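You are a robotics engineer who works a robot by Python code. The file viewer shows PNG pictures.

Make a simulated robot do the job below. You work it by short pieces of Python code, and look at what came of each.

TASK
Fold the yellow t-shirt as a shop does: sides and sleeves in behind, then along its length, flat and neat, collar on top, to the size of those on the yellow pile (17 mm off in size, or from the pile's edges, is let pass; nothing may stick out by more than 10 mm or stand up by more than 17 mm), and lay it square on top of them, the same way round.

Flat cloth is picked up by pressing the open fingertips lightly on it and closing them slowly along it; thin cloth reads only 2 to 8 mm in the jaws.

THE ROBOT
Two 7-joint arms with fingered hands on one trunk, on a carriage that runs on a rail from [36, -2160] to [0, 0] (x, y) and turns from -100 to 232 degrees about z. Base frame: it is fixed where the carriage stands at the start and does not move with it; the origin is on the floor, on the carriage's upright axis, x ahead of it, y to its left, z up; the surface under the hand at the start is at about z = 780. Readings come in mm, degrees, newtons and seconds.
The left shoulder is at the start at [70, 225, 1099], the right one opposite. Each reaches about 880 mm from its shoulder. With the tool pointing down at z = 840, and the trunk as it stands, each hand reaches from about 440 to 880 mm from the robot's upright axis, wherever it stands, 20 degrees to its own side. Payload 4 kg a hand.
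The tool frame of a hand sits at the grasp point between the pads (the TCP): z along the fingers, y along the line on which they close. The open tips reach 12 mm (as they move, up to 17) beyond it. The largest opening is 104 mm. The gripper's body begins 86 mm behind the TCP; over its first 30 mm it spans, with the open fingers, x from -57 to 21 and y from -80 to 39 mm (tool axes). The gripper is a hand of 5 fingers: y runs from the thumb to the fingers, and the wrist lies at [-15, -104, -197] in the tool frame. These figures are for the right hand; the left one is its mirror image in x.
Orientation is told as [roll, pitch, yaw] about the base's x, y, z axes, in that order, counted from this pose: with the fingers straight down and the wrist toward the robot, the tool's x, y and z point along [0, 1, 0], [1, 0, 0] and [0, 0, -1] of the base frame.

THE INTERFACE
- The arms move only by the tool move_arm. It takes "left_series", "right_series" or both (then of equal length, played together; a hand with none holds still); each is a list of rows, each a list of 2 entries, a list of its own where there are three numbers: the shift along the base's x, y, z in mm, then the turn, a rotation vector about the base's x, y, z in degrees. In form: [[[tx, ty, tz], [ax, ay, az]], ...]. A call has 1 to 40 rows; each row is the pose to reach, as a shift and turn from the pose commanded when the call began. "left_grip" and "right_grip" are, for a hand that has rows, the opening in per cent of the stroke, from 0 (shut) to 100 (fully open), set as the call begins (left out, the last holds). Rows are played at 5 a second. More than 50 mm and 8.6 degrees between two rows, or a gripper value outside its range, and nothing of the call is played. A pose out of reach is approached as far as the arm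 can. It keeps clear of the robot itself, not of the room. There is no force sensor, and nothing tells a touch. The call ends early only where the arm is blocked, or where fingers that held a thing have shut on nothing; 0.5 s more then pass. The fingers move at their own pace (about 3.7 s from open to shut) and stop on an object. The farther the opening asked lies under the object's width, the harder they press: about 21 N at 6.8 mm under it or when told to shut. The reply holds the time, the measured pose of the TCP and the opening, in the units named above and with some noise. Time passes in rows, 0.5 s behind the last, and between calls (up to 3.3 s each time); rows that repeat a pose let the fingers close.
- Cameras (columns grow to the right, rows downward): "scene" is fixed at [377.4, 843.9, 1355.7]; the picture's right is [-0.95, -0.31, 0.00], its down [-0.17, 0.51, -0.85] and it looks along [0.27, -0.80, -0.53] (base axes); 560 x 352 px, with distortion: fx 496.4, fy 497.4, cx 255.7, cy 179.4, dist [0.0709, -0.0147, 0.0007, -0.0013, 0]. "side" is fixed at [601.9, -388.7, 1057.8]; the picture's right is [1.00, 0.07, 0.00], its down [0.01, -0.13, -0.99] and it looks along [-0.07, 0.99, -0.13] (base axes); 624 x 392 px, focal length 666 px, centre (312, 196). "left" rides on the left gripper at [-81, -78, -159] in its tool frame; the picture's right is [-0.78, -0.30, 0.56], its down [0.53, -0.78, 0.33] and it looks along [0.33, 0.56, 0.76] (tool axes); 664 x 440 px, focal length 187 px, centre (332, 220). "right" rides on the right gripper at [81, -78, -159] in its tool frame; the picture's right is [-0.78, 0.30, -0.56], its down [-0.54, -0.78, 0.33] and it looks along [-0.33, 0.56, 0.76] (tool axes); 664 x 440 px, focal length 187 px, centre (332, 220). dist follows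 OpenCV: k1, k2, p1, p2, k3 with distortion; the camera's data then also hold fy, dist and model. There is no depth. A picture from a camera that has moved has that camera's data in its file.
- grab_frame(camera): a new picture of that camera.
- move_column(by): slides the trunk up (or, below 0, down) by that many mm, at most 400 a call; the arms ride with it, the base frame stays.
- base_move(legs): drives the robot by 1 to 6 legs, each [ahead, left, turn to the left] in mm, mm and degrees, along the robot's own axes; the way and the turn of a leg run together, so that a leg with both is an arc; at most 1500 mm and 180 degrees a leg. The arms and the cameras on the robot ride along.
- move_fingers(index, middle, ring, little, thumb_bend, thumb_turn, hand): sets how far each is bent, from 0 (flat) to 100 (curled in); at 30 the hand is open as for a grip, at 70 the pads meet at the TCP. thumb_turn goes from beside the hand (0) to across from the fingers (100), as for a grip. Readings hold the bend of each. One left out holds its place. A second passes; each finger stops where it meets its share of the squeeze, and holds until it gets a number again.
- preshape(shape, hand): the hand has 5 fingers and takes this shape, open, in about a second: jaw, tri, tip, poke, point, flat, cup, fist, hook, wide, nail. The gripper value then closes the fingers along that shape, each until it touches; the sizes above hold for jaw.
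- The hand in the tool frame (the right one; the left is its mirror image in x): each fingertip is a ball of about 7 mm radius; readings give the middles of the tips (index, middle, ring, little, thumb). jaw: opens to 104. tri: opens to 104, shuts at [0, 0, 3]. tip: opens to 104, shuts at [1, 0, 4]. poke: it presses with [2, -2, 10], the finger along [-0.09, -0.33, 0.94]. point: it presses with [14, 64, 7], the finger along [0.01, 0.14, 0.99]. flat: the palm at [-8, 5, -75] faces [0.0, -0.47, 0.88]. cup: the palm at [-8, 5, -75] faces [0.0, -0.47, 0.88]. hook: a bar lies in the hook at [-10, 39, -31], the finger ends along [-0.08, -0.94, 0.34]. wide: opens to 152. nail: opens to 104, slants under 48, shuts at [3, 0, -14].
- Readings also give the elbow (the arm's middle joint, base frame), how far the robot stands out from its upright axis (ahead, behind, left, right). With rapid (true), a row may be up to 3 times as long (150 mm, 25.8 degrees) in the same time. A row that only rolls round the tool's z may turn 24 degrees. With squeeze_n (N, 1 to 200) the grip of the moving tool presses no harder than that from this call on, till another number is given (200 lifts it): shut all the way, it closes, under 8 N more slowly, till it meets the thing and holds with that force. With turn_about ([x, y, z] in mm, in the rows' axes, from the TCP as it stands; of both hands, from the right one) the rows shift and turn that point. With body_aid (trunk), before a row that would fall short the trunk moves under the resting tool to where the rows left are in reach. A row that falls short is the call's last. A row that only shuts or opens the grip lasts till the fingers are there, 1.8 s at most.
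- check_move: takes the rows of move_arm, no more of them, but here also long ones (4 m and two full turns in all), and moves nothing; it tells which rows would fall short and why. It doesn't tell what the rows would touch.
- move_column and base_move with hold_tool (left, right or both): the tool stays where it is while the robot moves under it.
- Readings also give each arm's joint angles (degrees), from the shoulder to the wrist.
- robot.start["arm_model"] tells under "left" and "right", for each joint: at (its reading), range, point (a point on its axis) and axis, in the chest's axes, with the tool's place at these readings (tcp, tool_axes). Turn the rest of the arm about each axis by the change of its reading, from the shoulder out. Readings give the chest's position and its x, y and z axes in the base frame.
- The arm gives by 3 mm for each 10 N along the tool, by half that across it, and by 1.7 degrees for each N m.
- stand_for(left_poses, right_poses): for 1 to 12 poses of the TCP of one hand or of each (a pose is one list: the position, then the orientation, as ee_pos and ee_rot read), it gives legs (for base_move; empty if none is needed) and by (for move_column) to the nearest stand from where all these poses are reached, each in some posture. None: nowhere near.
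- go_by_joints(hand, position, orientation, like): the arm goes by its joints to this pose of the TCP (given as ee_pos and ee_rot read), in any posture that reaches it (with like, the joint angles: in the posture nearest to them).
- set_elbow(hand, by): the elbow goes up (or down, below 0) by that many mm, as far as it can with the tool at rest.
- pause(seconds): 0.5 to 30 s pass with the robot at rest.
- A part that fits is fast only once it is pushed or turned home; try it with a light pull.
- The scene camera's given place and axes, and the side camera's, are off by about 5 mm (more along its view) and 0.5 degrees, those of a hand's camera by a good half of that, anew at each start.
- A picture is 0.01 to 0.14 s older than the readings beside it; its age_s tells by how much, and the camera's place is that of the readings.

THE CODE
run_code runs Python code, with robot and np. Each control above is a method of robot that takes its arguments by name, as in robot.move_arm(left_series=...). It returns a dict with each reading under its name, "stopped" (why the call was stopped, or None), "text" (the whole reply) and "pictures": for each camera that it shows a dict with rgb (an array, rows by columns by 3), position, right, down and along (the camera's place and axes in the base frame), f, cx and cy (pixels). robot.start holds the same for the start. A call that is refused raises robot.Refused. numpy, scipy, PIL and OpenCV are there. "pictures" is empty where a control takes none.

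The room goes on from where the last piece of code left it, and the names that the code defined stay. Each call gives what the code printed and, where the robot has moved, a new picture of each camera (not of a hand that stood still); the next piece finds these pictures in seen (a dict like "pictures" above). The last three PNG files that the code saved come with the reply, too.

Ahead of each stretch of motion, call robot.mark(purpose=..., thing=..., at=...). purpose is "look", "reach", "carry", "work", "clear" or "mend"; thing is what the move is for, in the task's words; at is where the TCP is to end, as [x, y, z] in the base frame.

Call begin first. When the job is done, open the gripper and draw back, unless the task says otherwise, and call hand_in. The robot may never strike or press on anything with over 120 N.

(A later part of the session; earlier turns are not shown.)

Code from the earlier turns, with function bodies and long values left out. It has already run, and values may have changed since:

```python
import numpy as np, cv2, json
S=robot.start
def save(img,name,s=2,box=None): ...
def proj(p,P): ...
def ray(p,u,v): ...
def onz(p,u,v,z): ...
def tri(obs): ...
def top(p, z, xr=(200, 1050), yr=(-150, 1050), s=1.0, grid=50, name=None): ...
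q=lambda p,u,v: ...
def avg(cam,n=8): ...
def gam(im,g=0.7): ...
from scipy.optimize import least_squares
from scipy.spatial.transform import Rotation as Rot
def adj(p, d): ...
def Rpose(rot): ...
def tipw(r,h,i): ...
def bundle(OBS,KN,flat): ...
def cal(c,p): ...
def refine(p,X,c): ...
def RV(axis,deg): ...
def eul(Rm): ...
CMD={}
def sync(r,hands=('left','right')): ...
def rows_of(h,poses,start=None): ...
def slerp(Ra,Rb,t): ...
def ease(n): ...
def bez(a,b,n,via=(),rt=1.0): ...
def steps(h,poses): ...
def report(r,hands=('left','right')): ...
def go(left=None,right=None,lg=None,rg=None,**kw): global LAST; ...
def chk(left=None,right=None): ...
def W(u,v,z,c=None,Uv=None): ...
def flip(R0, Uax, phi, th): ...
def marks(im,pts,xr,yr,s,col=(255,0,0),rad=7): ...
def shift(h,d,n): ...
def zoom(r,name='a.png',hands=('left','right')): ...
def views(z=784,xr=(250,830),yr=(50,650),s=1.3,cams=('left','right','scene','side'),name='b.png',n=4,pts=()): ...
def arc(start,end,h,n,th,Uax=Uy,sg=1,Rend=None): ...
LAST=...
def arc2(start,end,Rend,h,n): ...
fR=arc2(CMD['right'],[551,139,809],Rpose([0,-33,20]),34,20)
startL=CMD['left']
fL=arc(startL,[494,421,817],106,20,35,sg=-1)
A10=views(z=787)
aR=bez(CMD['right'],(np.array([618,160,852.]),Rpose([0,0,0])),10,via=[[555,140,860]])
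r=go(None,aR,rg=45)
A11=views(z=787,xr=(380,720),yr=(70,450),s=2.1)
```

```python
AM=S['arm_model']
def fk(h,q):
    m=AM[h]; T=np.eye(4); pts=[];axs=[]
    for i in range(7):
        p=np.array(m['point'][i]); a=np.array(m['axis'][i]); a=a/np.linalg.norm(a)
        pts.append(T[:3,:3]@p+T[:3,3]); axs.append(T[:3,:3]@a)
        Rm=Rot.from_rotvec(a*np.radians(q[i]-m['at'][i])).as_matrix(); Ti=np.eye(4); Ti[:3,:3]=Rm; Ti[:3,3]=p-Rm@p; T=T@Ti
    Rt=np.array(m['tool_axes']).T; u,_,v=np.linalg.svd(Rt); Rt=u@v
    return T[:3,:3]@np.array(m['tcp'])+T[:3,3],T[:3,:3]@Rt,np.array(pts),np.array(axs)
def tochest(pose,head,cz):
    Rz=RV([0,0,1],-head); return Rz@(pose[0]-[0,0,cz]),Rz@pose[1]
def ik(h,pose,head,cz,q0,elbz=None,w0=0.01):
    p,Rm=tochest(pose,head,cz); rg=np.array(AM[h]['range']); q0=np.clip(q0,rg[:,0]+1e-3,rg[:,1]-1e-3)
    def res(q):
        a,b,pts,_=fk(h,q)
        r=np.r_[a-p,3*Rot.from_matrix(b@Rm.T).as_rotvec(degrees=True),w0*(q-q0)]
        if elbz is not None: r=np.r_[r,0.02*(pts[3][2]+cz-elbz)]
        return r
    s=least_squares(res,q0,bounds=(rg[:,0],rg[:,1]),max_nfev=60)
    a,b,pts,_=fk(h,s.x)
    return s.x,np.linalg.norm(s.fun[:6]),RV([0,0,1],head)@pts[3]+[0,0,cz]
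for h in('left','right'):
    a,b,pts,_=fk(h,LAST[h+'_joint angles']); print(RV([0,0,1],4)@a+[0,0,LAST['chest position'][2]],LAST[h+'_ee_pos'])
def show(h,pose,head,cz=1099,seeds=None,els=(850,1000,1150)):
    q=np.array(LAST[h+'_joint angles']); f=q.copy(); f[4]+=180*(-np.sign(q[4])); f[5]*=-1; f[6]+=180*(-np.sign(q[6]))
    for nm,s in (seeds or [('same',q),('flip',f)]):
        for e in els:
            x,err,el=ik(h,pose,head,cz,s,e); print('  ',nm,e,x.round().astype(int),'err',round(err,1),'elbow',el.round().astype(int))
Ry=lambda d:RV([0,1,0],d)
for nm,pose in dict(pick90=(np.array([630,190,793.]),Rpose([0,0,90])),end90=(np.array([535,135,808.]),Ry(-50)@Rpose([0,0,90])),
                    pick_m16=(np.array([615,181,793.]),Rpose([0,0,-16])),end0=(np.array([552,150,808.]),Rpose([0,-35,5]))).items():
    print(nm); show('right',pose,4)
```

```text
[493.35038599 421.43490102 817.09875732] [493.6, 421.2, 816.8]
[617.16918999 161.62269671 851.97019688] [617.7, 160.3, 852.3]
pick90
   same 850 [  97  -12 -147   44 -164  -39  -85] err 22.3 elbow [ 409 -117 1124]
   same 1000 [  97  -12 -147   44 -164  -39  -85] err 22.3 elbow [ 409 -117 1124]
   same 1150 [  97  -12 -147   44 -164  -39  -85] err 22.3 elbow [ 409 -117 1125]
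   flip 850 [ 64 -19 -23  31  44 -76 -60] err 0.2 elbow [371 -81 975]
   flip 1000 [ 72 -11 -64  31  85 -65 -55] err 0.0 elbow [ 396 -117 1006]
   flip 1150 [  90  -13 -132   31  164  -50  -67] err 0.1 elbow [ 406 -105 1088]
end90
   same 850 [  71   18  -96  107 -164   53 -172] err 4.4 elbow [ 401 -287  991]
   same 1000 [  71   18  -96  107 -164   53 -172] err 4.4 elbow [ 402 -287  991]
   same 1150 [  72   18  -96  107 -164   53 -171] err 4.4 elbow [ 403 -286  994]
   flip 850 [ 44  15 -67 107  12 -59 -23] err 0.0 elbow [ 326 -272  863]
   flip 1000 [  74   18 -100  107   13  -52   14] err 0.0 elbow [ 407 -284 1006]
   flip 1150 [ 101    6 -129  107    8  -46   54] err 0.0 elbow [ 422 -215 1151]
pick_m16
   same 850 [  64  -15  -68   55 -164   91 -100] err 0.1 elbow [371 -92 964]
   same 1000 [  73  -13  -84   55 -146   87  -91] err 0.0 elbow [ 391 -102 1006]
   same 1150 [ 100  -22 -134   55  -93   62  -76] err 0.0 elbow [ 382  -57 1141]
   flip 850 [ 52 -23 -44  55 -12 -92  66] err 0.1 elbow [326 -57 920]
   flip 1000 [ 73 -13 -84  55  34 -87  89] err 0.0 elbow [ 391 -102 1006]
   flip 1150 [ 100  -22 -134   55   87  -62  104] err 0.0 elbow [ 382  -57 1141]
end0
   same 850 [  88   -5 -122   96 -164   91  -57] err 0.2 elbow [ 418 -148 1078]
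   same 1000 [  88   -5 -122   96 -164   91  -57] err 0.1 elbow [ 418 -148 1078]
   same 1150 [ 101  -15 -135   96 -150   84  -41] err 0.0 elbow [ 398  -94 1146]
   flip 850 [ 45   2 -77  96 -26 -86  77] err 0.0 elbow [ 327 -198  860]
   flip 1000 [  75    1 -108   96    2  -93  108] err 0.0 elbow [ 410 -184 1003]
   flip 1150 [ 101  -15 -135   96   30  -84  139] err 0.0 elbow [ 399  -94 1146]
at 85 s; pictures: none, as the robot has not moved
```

```python
def sim(h,q0,q1,head,cz,n=10):
    for t in np.linspace(0,1,n+1):
        q=np.array(q0)*(1-t)+np.array(q1)*t; a,b,pts,_=fk(h,q); Rz=RV([0,0,1],head)
        cam=a+b@np.array([81 if h=='right' else -81,-78,-159])
        print(round(t,1),'tcp',(Rz@a+[0,0,cz]).round(),'cam',(Rz@cam+[0,0,cz]).round(),'elbow',(Rz@pts[3]+[0,0,cz]).round())
yw=100; Rp_=Rpose([0,0,yw])
pre=(np.array([629,181,850.]),Rp_)
for e in (950,1000,1050):
    x,err,el=ik('right',pre,4,1099,np.array([72,-11,-64,31,85,-65,-55.]),e); print(x.round(),err,el.round())
x,err,el=ik('right',pre,4,1099,np.array([72,-11,-64,31,85,-65,-55.]),1000)
sim('right',LAST['right_joint angles'],x,4,1099)
for yw in (80,90,100,110):
    print(yw); show('right',(np.array([629,181,793.]),Rpose([0,0,yw])),4,seeds=[('flip',x)],els=(980,))
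```

```text
[ 72. -19. -23.  26.  51. -84. -68.] 0.12861029257206857 [ 386.  -81. 1019.]
[ 74. -16. -37.  26.  65. -81. -66.] 0.04351030226216718 [ 392.  -92. 1025.]
[ 79. -12. -66.  26.  95. -74. -65.] 0.001160505393364953 [ 403. -109. 1047.]
0.0 tcp [617. 162. 853.] cam [ 540.  243. 1012.] elbow [ 419. -152. 1119.]
0.1 tcp [567. 261. 881.] cam [ 547.  260. 1074.] elbow [ 418. -145. 1109.]
0.2 tcp [544. 341. 963.] cam [ 575.  251. 1133.] elbow [ 416. -137. 1100.]
0.3 tcp [ 565.  379. 1072.] cam [ 619.  217. 1168.] elbow [ 414. -131. 1090.]
0.4 tcp [ 632.  363. 1165.] cam [ 663.  170. 1167.] elbow [ 412. -124. 1081.]
0.5 tcp [ 722.  304. 1202.] cam [ 691.  125. 1131.] elbow [ 409. -118. 1072.]
0.6 tcp [ 801.  230. 1166.] cam [ 693.   95. 1077.] elbow [ 407. -112. 1062.]
0.7 tcp [ 836.  171. 1073.] cam [ 668.   85. 1024.] elbow [ 404. -107. 1053.]
0.8 tcp [811. 146. 961.] cam [627.  89. 994.] elbow [ 400. -102. 1044.]
0.9 tcp [732. 156. 877.] cam [587.  95. 992.] elbow [ 396.  -97. 1034.]
1.0 tcp [629. 181. 850.] cam [ 563.   90. 1009.] elbow [ 392.  -92. 1025.]
80
   flip 980 [ 66  -6 -58  45  71 -65 -38] err 0.0 elbow [ 393 -145  974]
90
   flip 980 [ 66 -12 -43  35  64 -73 -55] err 0.0 elbow [ 385 -112  978]
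100
   flip 980 [ 72 -20 -26  17  54 -77 -74] err 0.1 elbow [ 383  -75 1016]
110
   flip 980 [ 77 -21 -38   7  70 -77 -87] err 9.7 elbow [ 384  -65 1043]
at 85 s; pictures: none, as the robot has not moved
```

```python
for hd in (4,14,20):
    print('head',hd); show('left',CMD['left'],hd,seeds=[('same',np.array(LAST['left_joint angles']))],els=(950,1090))
    for nm,pose in dict(pick=(np.array([625,192,793.]),Rpose([0,0,105])),end=(np.array([535,135,808.]),Ry(-50)@Rpose([0,0,90]))).items():
        print(nm); show('right',pose,hd,seeds=[('flip',x)],els=(960,1050))
```

```text
head 4
   same 950 [ 46  90 -80 113 -72 -15 151] err 0.0 elbow [  47  570 1088]
   same 1090 [ 45  90 -79 113 -72 -15 151] err 0.0 elbow [  47  570 1088]
pick
   flip 960 [ 76 -22 -34   7  65 -75 -82] err 5.1 elbow [ 381  -60 1042]
   flip 1050 [ 77 -22 -35   7  67 -74 -82] err 5.1 elbow [ 381  -59 1043]
end
   flip 960 [ 64  19 -89 107  13 -55   1] err 0.0 elbow [ 385 -290  953]
   flip 1050 [  81   17 -107  107   12  -51   23] err 0.0 elbow [ 416 -275 1040]
head 14
   same 950 [ 41  74 -65 107 -13  -5  85] err 0.1 elbow [  12  567 1021]
   same 1090 [  83   74 -114  107  -64  -14  145] err 0.0 elbow [  41  574 1077]
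pick
   flip 960 [ 63  -2 -38  43  66 -82 -64] err 0.0 elbow [ 417 -104  959]
   flip 1050 [ 79   6 -88  43 115 -63 -64] err 0.0 elbow [ 451 -138 1034]
end
   flip 960 [ 61  31 -86 115  10 -59   5] err 0.0 elbow [ 417 -289  953]
   flip 1050 [  80   29 -107  115    9  -56   26] err 0.0 elbow [ 451 -271 1040]
head 20
   same 950 [ 58  66 -82 103 -10  -5  84] err 0.1 elbow [  12  566 1020]
   same 1090 [  87   64 -118  103  -64  -14  148] err 0.0 elbow [  42  571 1080]
pick
   flip 960 [ 62  12 -49  55  79 -78 -57] err 0.0 elbow [ 447 -137  956]
   flip 1050 [ 79  18 -89  55 115 -59 -59] err 0.0 elbow [ 476 -159 1037]
end
   flip 960 [ 58  38 -84 120   8 -61   7] err 0.0 elbow [ 434 -288  953]
   flip 1050 [  79   36 -107  120    7  -59   27] err 0.0 elbow [ 469 -267 1040]
at 85 s; pictures: none, as the robot has not moved
```

```python
robot.mark(purpose='mend',thing='far hem corner of the yellow t-shirt, slipped from the pinch',at=[625,192,793])
r=robot.base_move(legs=[[0,0,14]],hold_tool='both'); LAST=r; print(r['robot x, y, heading']); report(r); sync(r)
pre=(np.array([625,192,850.]),Rpose([0,0,105]))
x,err,el=ik('right',pre,18,1099,np.array([70,8,-55,50,85,-75,-60.]),1000); print(x.round(),err)
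try:
    r=robot.go_by_joints(hand='right',position=[625,192,850],orientation=[0,0,105],like=[float(v) for v in x]); LAST=r
    print(r['text']); sync(r,('right',))
except robot.Refused as e: print('refused',e)
A12=views(z=787,xr=(380,720),yr=(70,450),s=2.1)
```

```text
[1.8, 0.3, 18.1]
t 88.1 stopped None chest z 1097.9
left [492.9 422.2 817.4] [0.1, -34.9, -13.7] err [-1.1  1.2  0.4] [0.1 0.1 0.4] open 0.0 bend [69.0, 71.0, 72.0, 72.0, 70.0, 100.0]
   tips [[494.8, 413.6, 816.2], [500.6, 431.7, 817.1], [498.1, 450.4, 817.2], [489.0, 424.4, 809.3]] joints [65.2, 69.4, -91.3, 105.2, -38.2, -7.3, 114.9] elbow [19.0, 570.0, 1040.0]
right [618.  161.9 852.2] [0.2, 0.0, 0.3] err [0.  1.9 0.2] [0.2 0.  0.3] open 45.5 bend [52.0, 52.0, 52.0, 52.0, 52.0, 100.0]
   tips [[647.6, 167.9, 847.8], [648.2, 151.4, 847.8], [649.6, 134.0, 851.9], [587.4, 162.6, 849.1]] joints [97.1, 16.0, -108.1, 86.4, -120.3, 75.1, -83.5] elbow [474.0, -161.0, 1133.0]
[ 71.  12. -57.  54.  87. -78. -53.] 0.0007803877912475075
clock: 94.2
left_ee_pos: [492.7, 422.4, 817.3]
left_ee_rot: [0.0, -34.9, -13.6]
left_opening: 0.0
left_shape: jaw
left_bend: [69.0, 71.0, 72.0, 72.0, 70.0, 100.0]
left_fingertips: [[-7.9, 2.5, 3.2], [11.0, 4.1, 3.3], [28.6, -1.5, -0.7], [42.0, 0.8, -12.0], [1.2, -8.2, 4.2]]
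left_joint angles: [65.0, 69.5, -91.1, 105.2, -38.3, -7.3, 115.0]
left_elbow: [19.0, 570.0, 1040.0]
right_ee_pos: [625.1, 192.0, 850.4]
right_ee_rot: [-0.1, 0.0, 105.2]
right_opening: 45.5
right_shape: jaw
right_bend: [52.0, 52.0, 52.0, 52.0, 52.0, 100.0]
right_fingertips: [[5.8, 29.6, 4.4], [-11.8, 31.2, 4.3], [-28.1, 31.5, 0.2], [-42.4, 33.0, -11.6], [0.8, -30.6, 3.1]]
right_joint angles: [70.2, 11.6, -55.4, 54.6, 85.6, -78.9, -53.6]
right_elbow: [457.0, -142.0, 995.0]
trunk travel left (down, up): [-593.0, 347.0]
robot x, y, heading: [1.8, 0.3, 18.1]
stands out: [720.0, 820.0, 600.0, 2310.0]
chest position: [0.2, -0.2, 1098.3]
chest axes: [[0.9506, 0.3105, 0.0], [-0.3105, 0.9506, 0.0001], [0.0001, -0.0001, 1.0]]
at 96 s; pictures: scene, right, side, b.png
```

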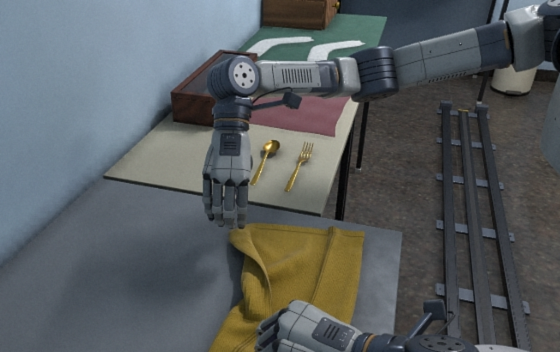

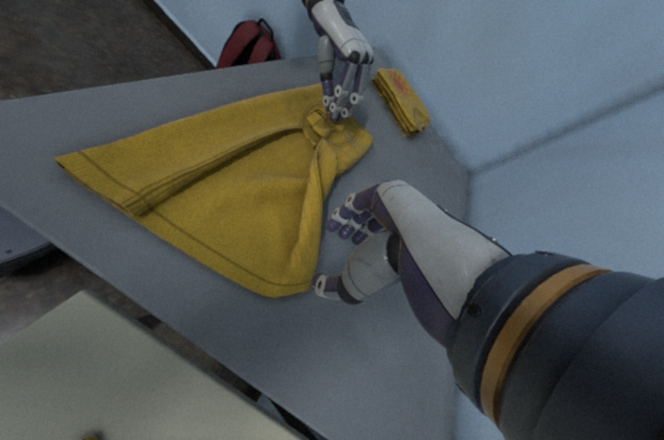

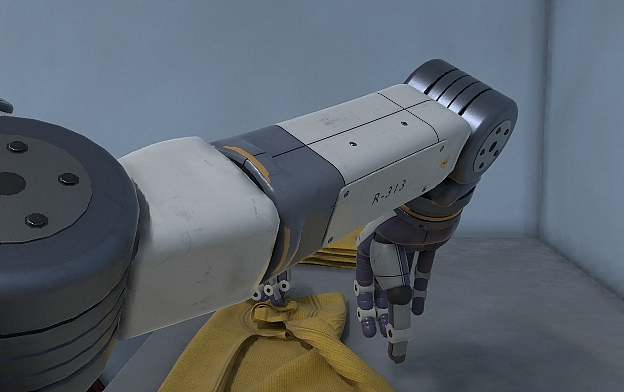

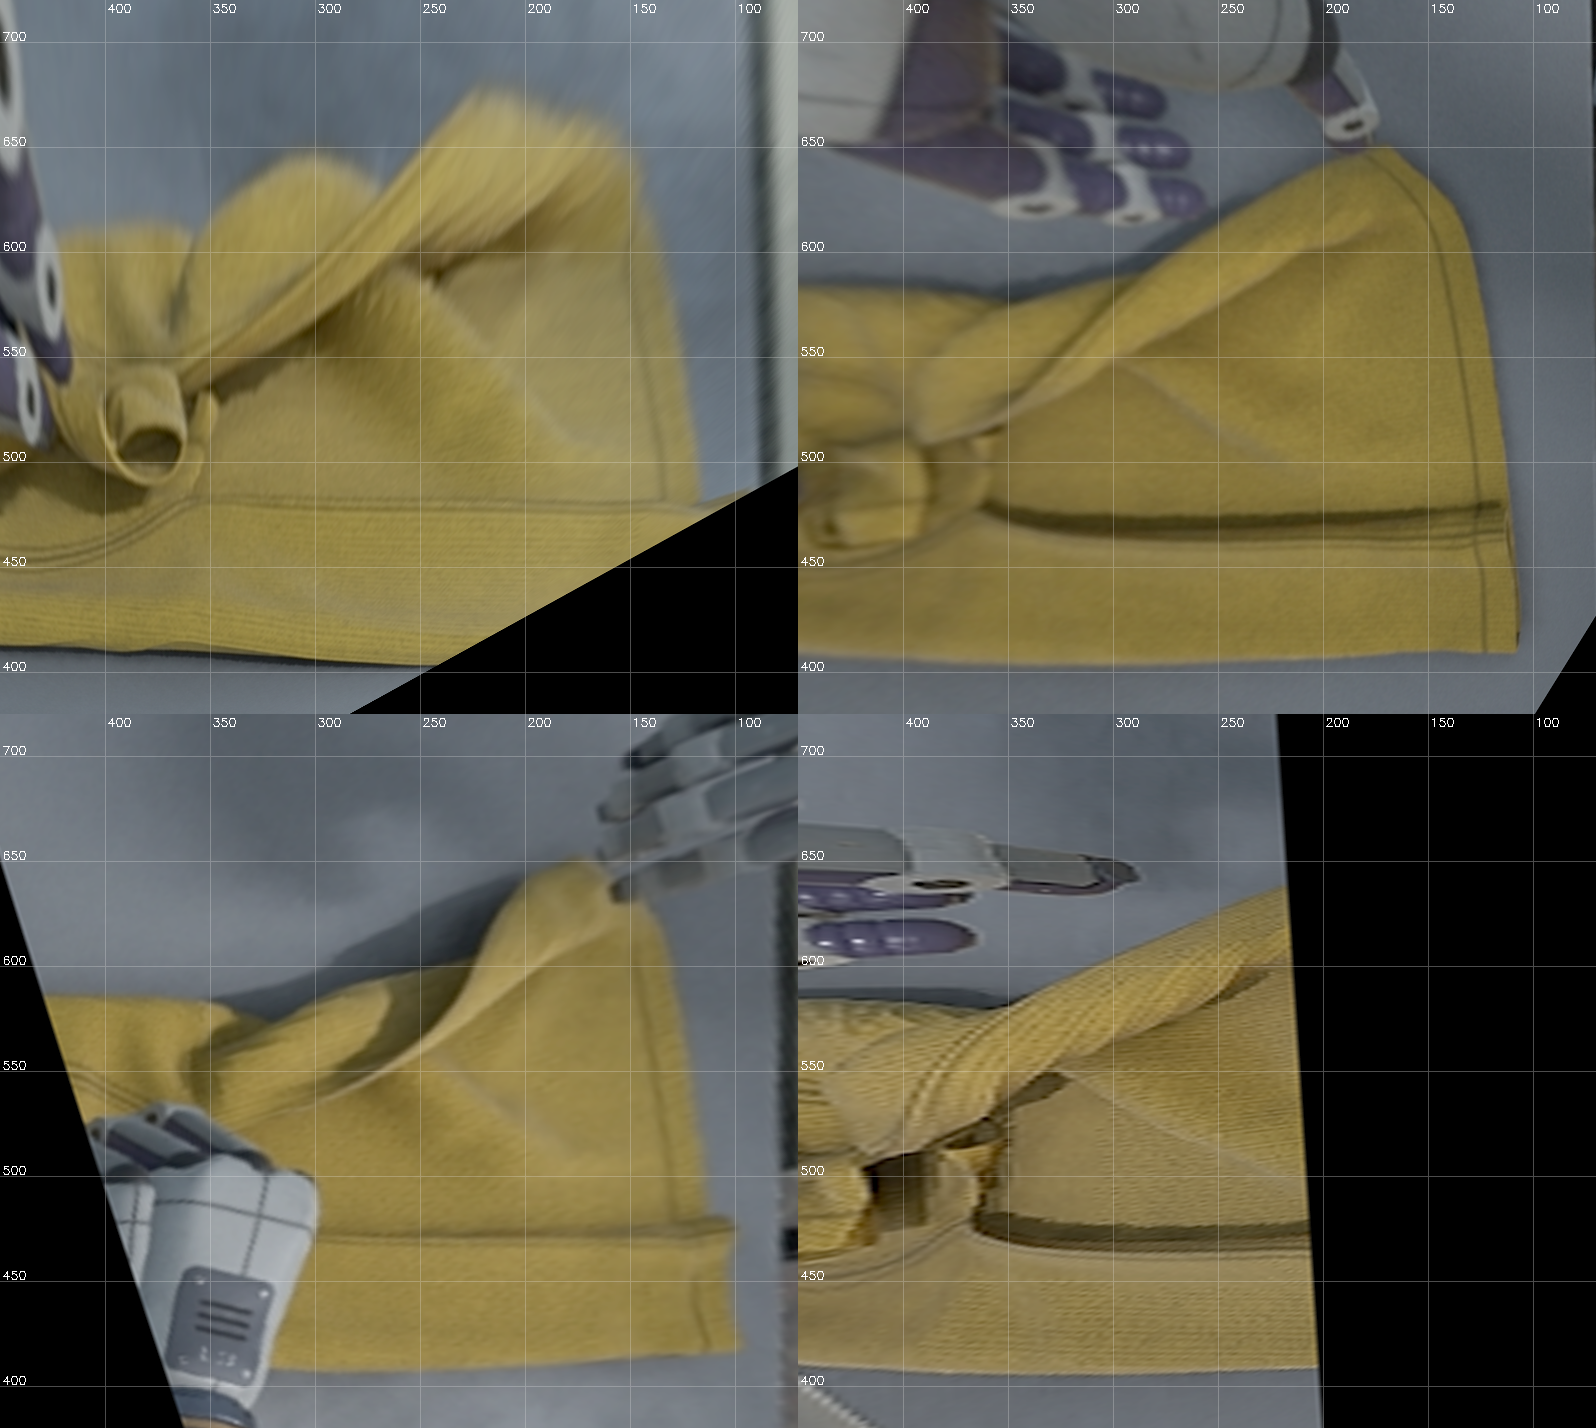

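```python
Rg=Rpose([0,0,108]); gR=np.array([626,189,791.3])
aR=bez(CMD['right'],(gR,Rg),7)
r=go(None,aR,rg=33); zoom(r,'a.png',('right',))
ey=Rg[:,1]
aR=[(gR-ey*15*f,Rg) for f in [.2,.45,.7,.9,1,1,1,1]]
r=go(None,aR,rg=0); zoom(r,'c.png',('right',))
mid=(np.array([615,150,828.]),Ry(-12)@Rpose([0,0,100]))
aR=bez(CMD['right'],mid,7,via=[[630,165,815]])
r=go(None,aR)
A13=views(z=787,xr=(380,720),yr=(70,450),s=2.1)
```

```text
["right joints allow a turn about the tool's z of: [170.0, -20.0]"]
t 98.3 stopped None chest z 1098.3
right [625.7 189.3 792.6] [-0.2, 0.0, 107.6] err [-0.3  0.3  1.3] [ 0.1 -0.2 -0.4] open 35.0 bend [57.0, 57.0, 57.0, 57.0, 57.0, 100.0]
   tips [[613.0, 210.6, 788.7], [629.1, 215.7, 789.2], [644.8, 221.8, 792.0], [632.8, 165.5, 789.4]] joints [66.3, 9.8, -55.6, 49.2, 84.9, -76.3, -61.7] elbow [448.0, -135.0, 972.9]
["right joints allow a turn about the tool's z of: [180.0, -20.0]"]
t 101.5 stopped None chest z 1098.3
right [629.5 175.9 793.5] [-0.1, -0.1, 107.6] err [-1.1  1.2  2.2] [ 0.1 -0.1 -0.4] open 0.0 bend [67.0, 70.0, 72.0, 72.0, 70.0, 100.0]
   tips [[621.6, 181.3, 788.8], [640.1, 183.3, 788.1], [656.2, 184.3, 793.0], [632.5, 167.6, 788.4]] joints [65.8, 11.6, -55.0, 50.6, 85.3, -77.1, -62.1] elbow [449.0, -145.0, 971.0]
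["right joints allow a turn about the tool's z of: [150.0, -120.0]"]
t 104.2 stopped None chest z 1098.3
right [614.6 150.4 828.1] [-11.8, 1.9, 99.8] err [-0.4  0.4  0.1] [0.2 0.1 0. ] open 0.0 bend [69.0, 69.0, 72.0, 72.0, 70.0, 100.0]
   tips [[605.7, 153.5, 820.6], [620.5, 156.8, 823.0], [641.7, 155.2, 833.3], [614.5, 141.0, 824.6]] joints [61.8, 23.7, -56.2, 79.7, 73.4, -70.2, -42.3] elbow [446.0, -219.0, 958.0]
at 107 s; pictures: scene, right, side, a.png, c.png, b.png
```

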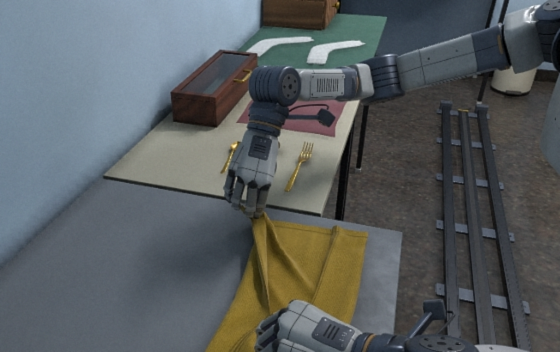

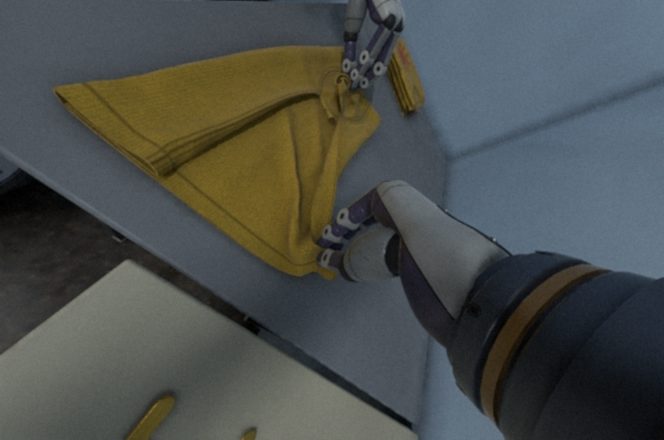

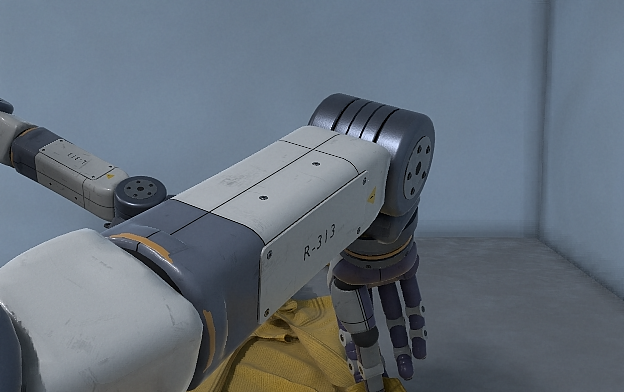

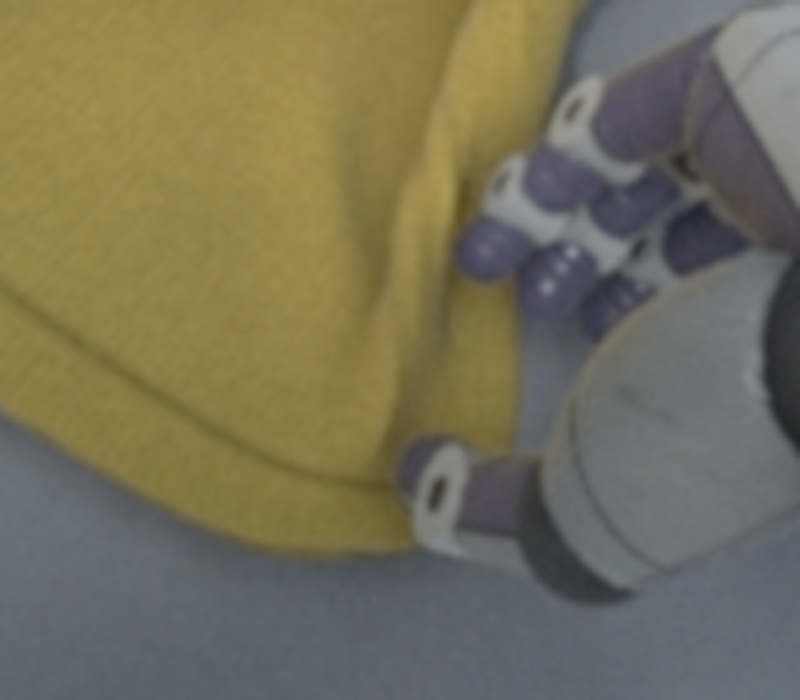

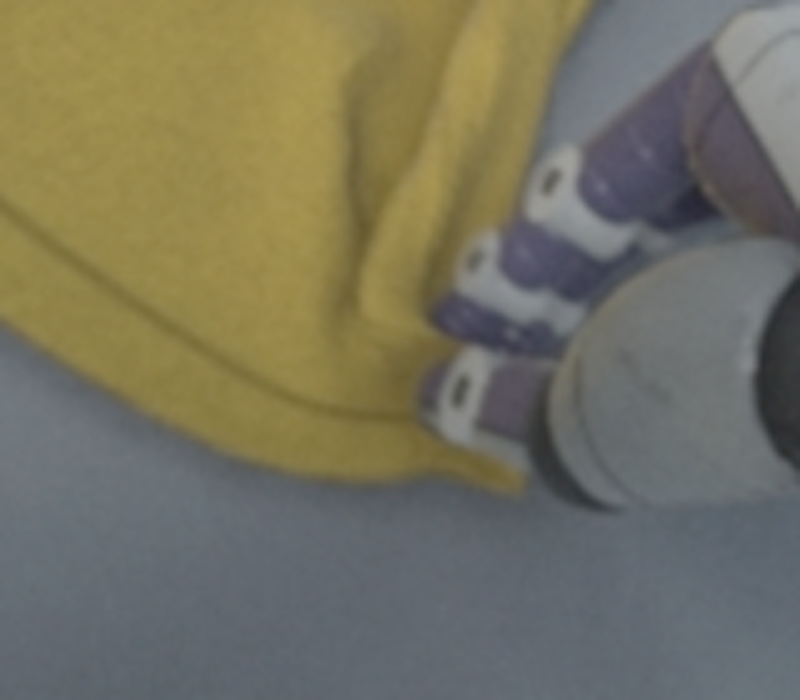

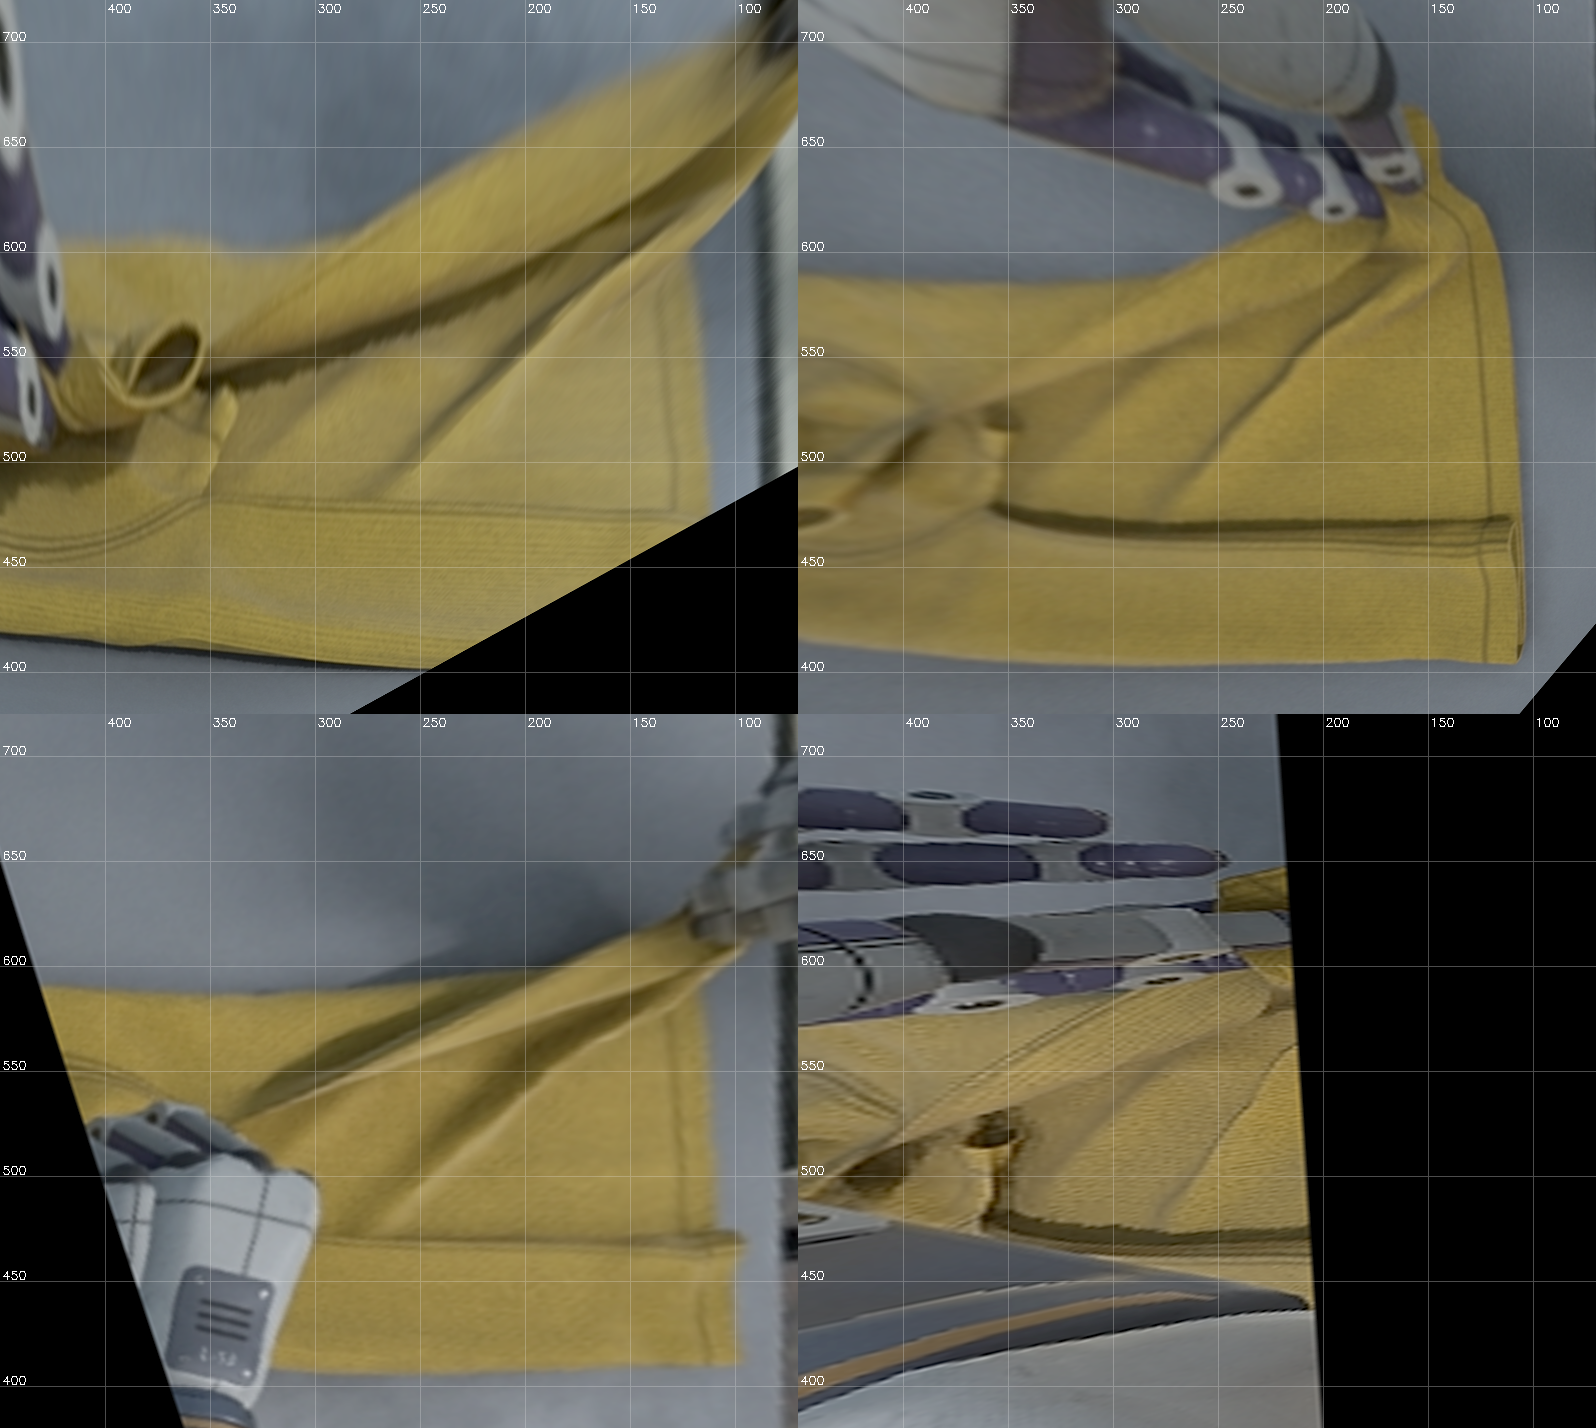

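```python
robot.mark(purpose='work',thing='fold the far side of the yellow t-shirt in',at=[540,147,810])
end=(np.array([540,147,810.]),Ry(-52)@Rpose([0,0,88]))
aR=bez(CMD['right'],end,11,via=[[585,150,850],[550,148,838]])
print(steps('right',aR)); c=chk(None,aR)
r=go(None,aR); zoom(r)
A14=views(z=787,xr=(380,660),yr=(70,580),s=1.6)
```

```text
(np.float64(9.8), np.float64(4.7))
every row is in reach
right fingertips at the last pose, as now bent (base frame): [[538.0, 152.0, 799.0], [548.0, 152.0, 811.0], [558.0, 146.0, 831.0], [557.0, 147.0, 851.0], [541.0, 138.0, 804.0]]
["right joints allow a turn about the tool's z of: [100.0, -230.0]"]
t 109.5 stopped None chest z 1098.0
right [539.6 146.9 809.5] [-51.7, -1.6, 88.5] err [-0.4 -0.1 -0.5] [ 0.   0.3 -0.3] open 0.0 bend [69.0, 69.0, 72.0, 72.0, 70.0, 100.0]
   tips [[537.3, 152.7, 799.6], [548.2, 152.2, 810.4], [557.3, 145.7, 831.2], [540.5, 137.9, 805.3]] joints [42.8, 29.9, -66.8, 116.7, 4.0, -62.9, -7.6] elbow [386.0, -272.0, 881.0]
at 110 s; pictures: scene, right, side, a.png, b.png
```

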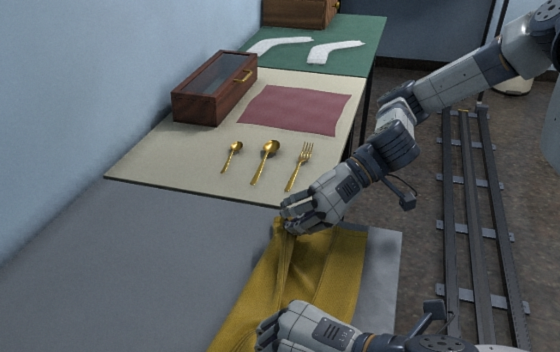

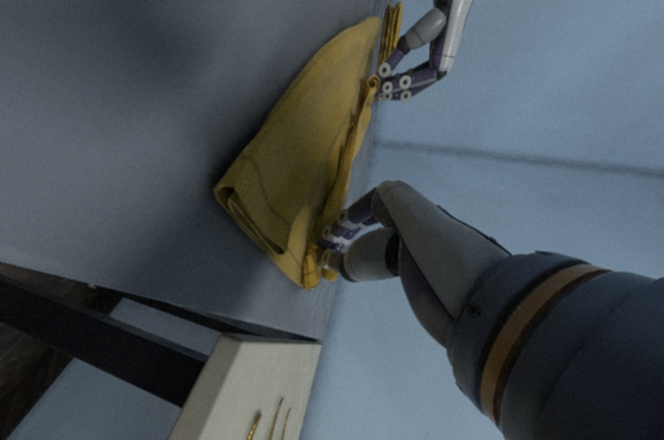

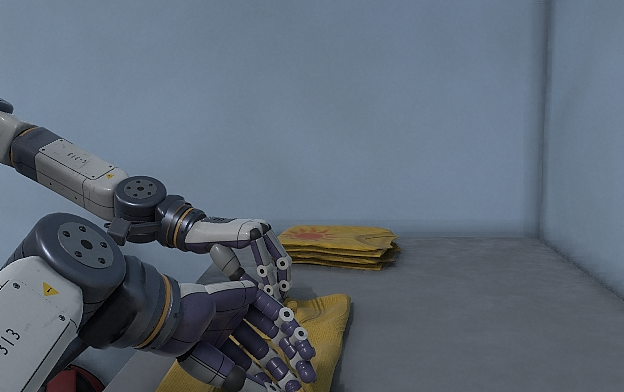

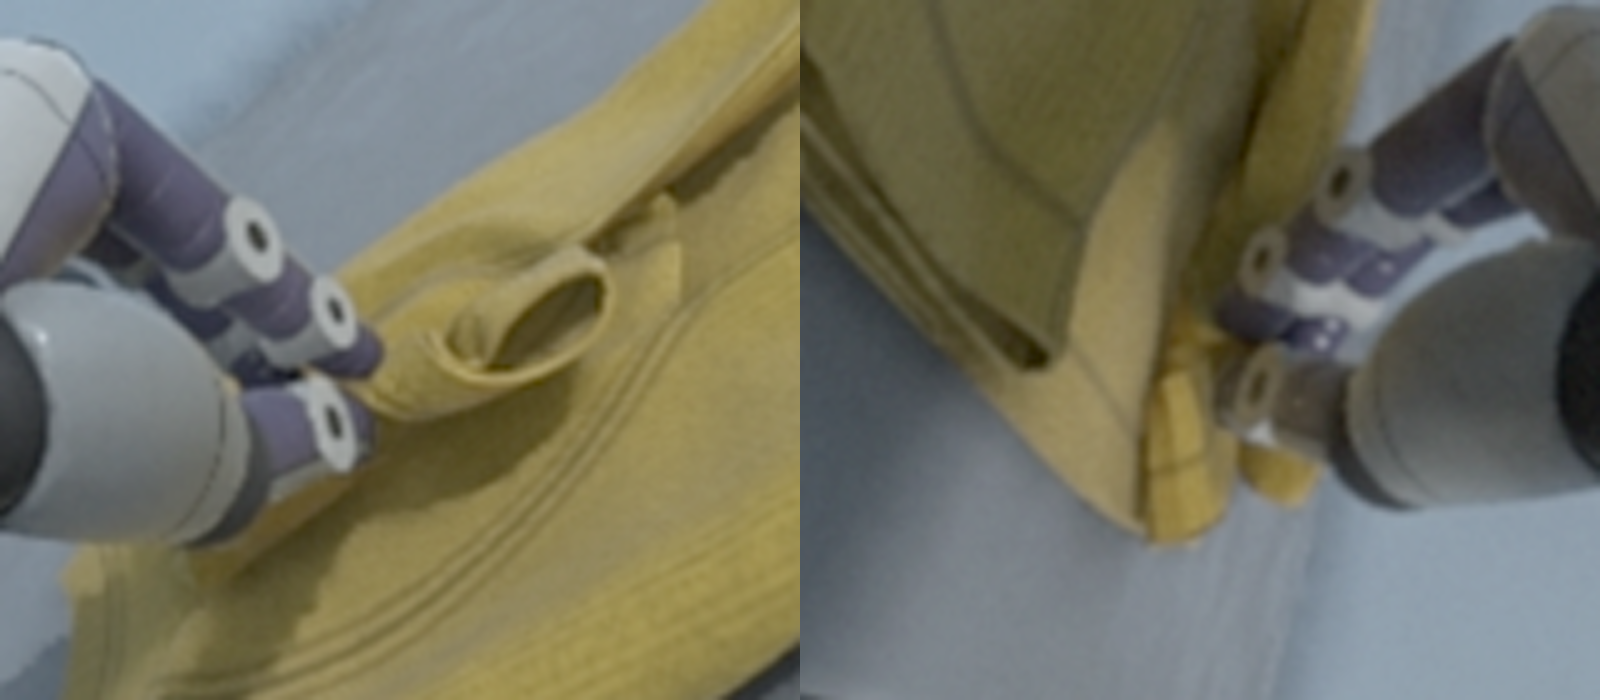

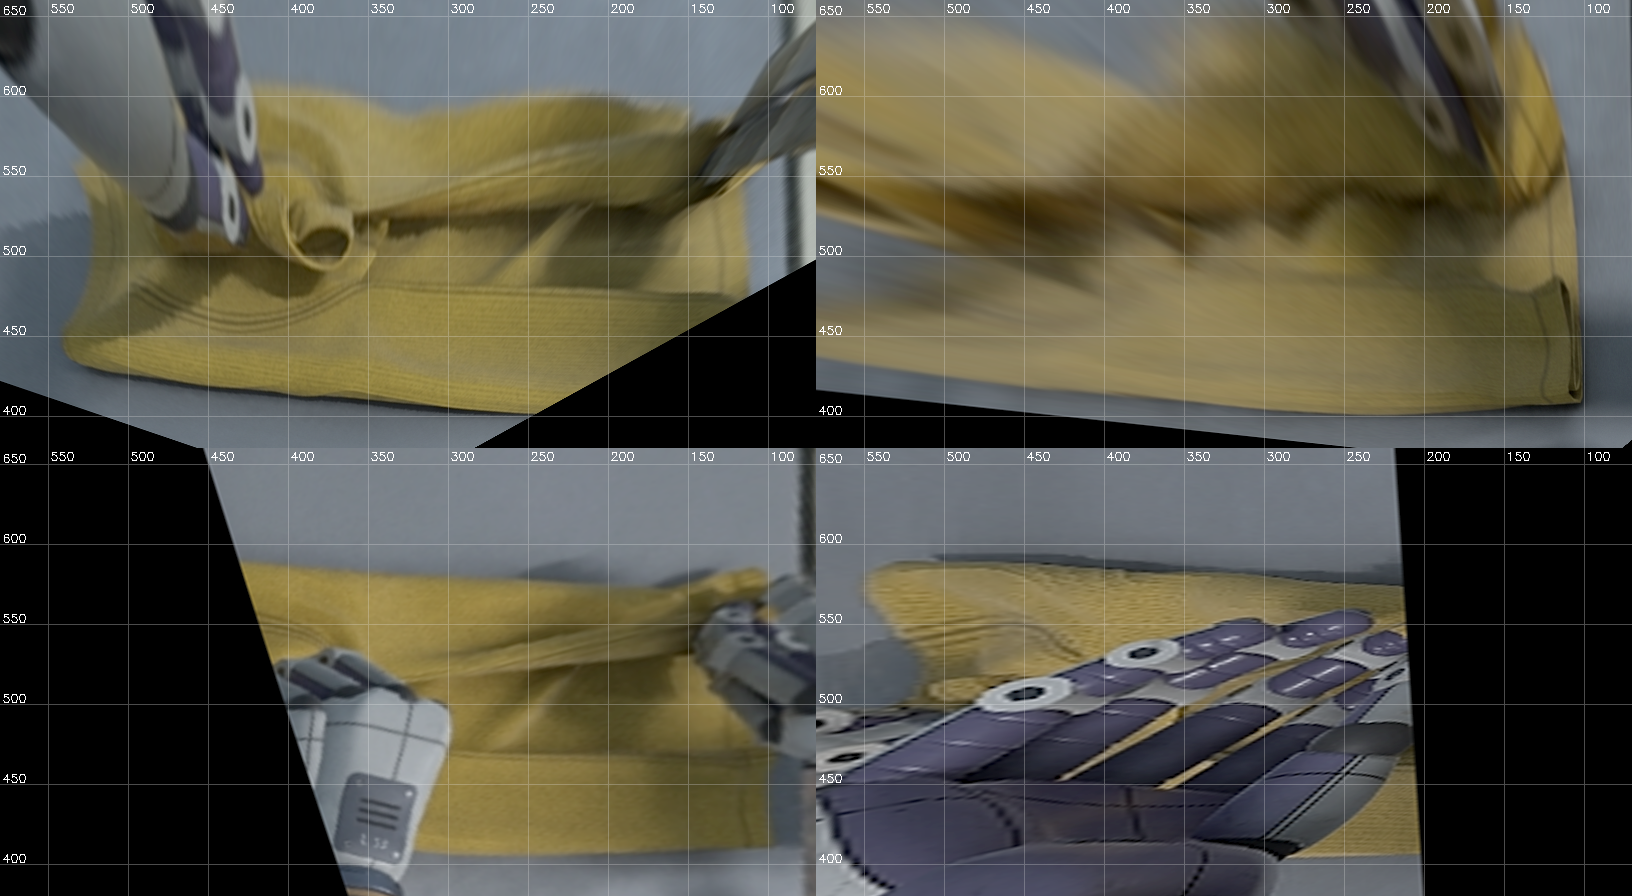

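```python
save(gam(A14['scene']['rgb']),'a.png',8,(200,195,375,352))
save(gam(A14['left']['rgb']),'b.png',4.5,(230,50,600,420))
save(gam(A14['right']['rgb']),'c.png',4.5,(195,0,425,300))
```

```text
at 110 s; pictures: a.png, b.png, c.png
```

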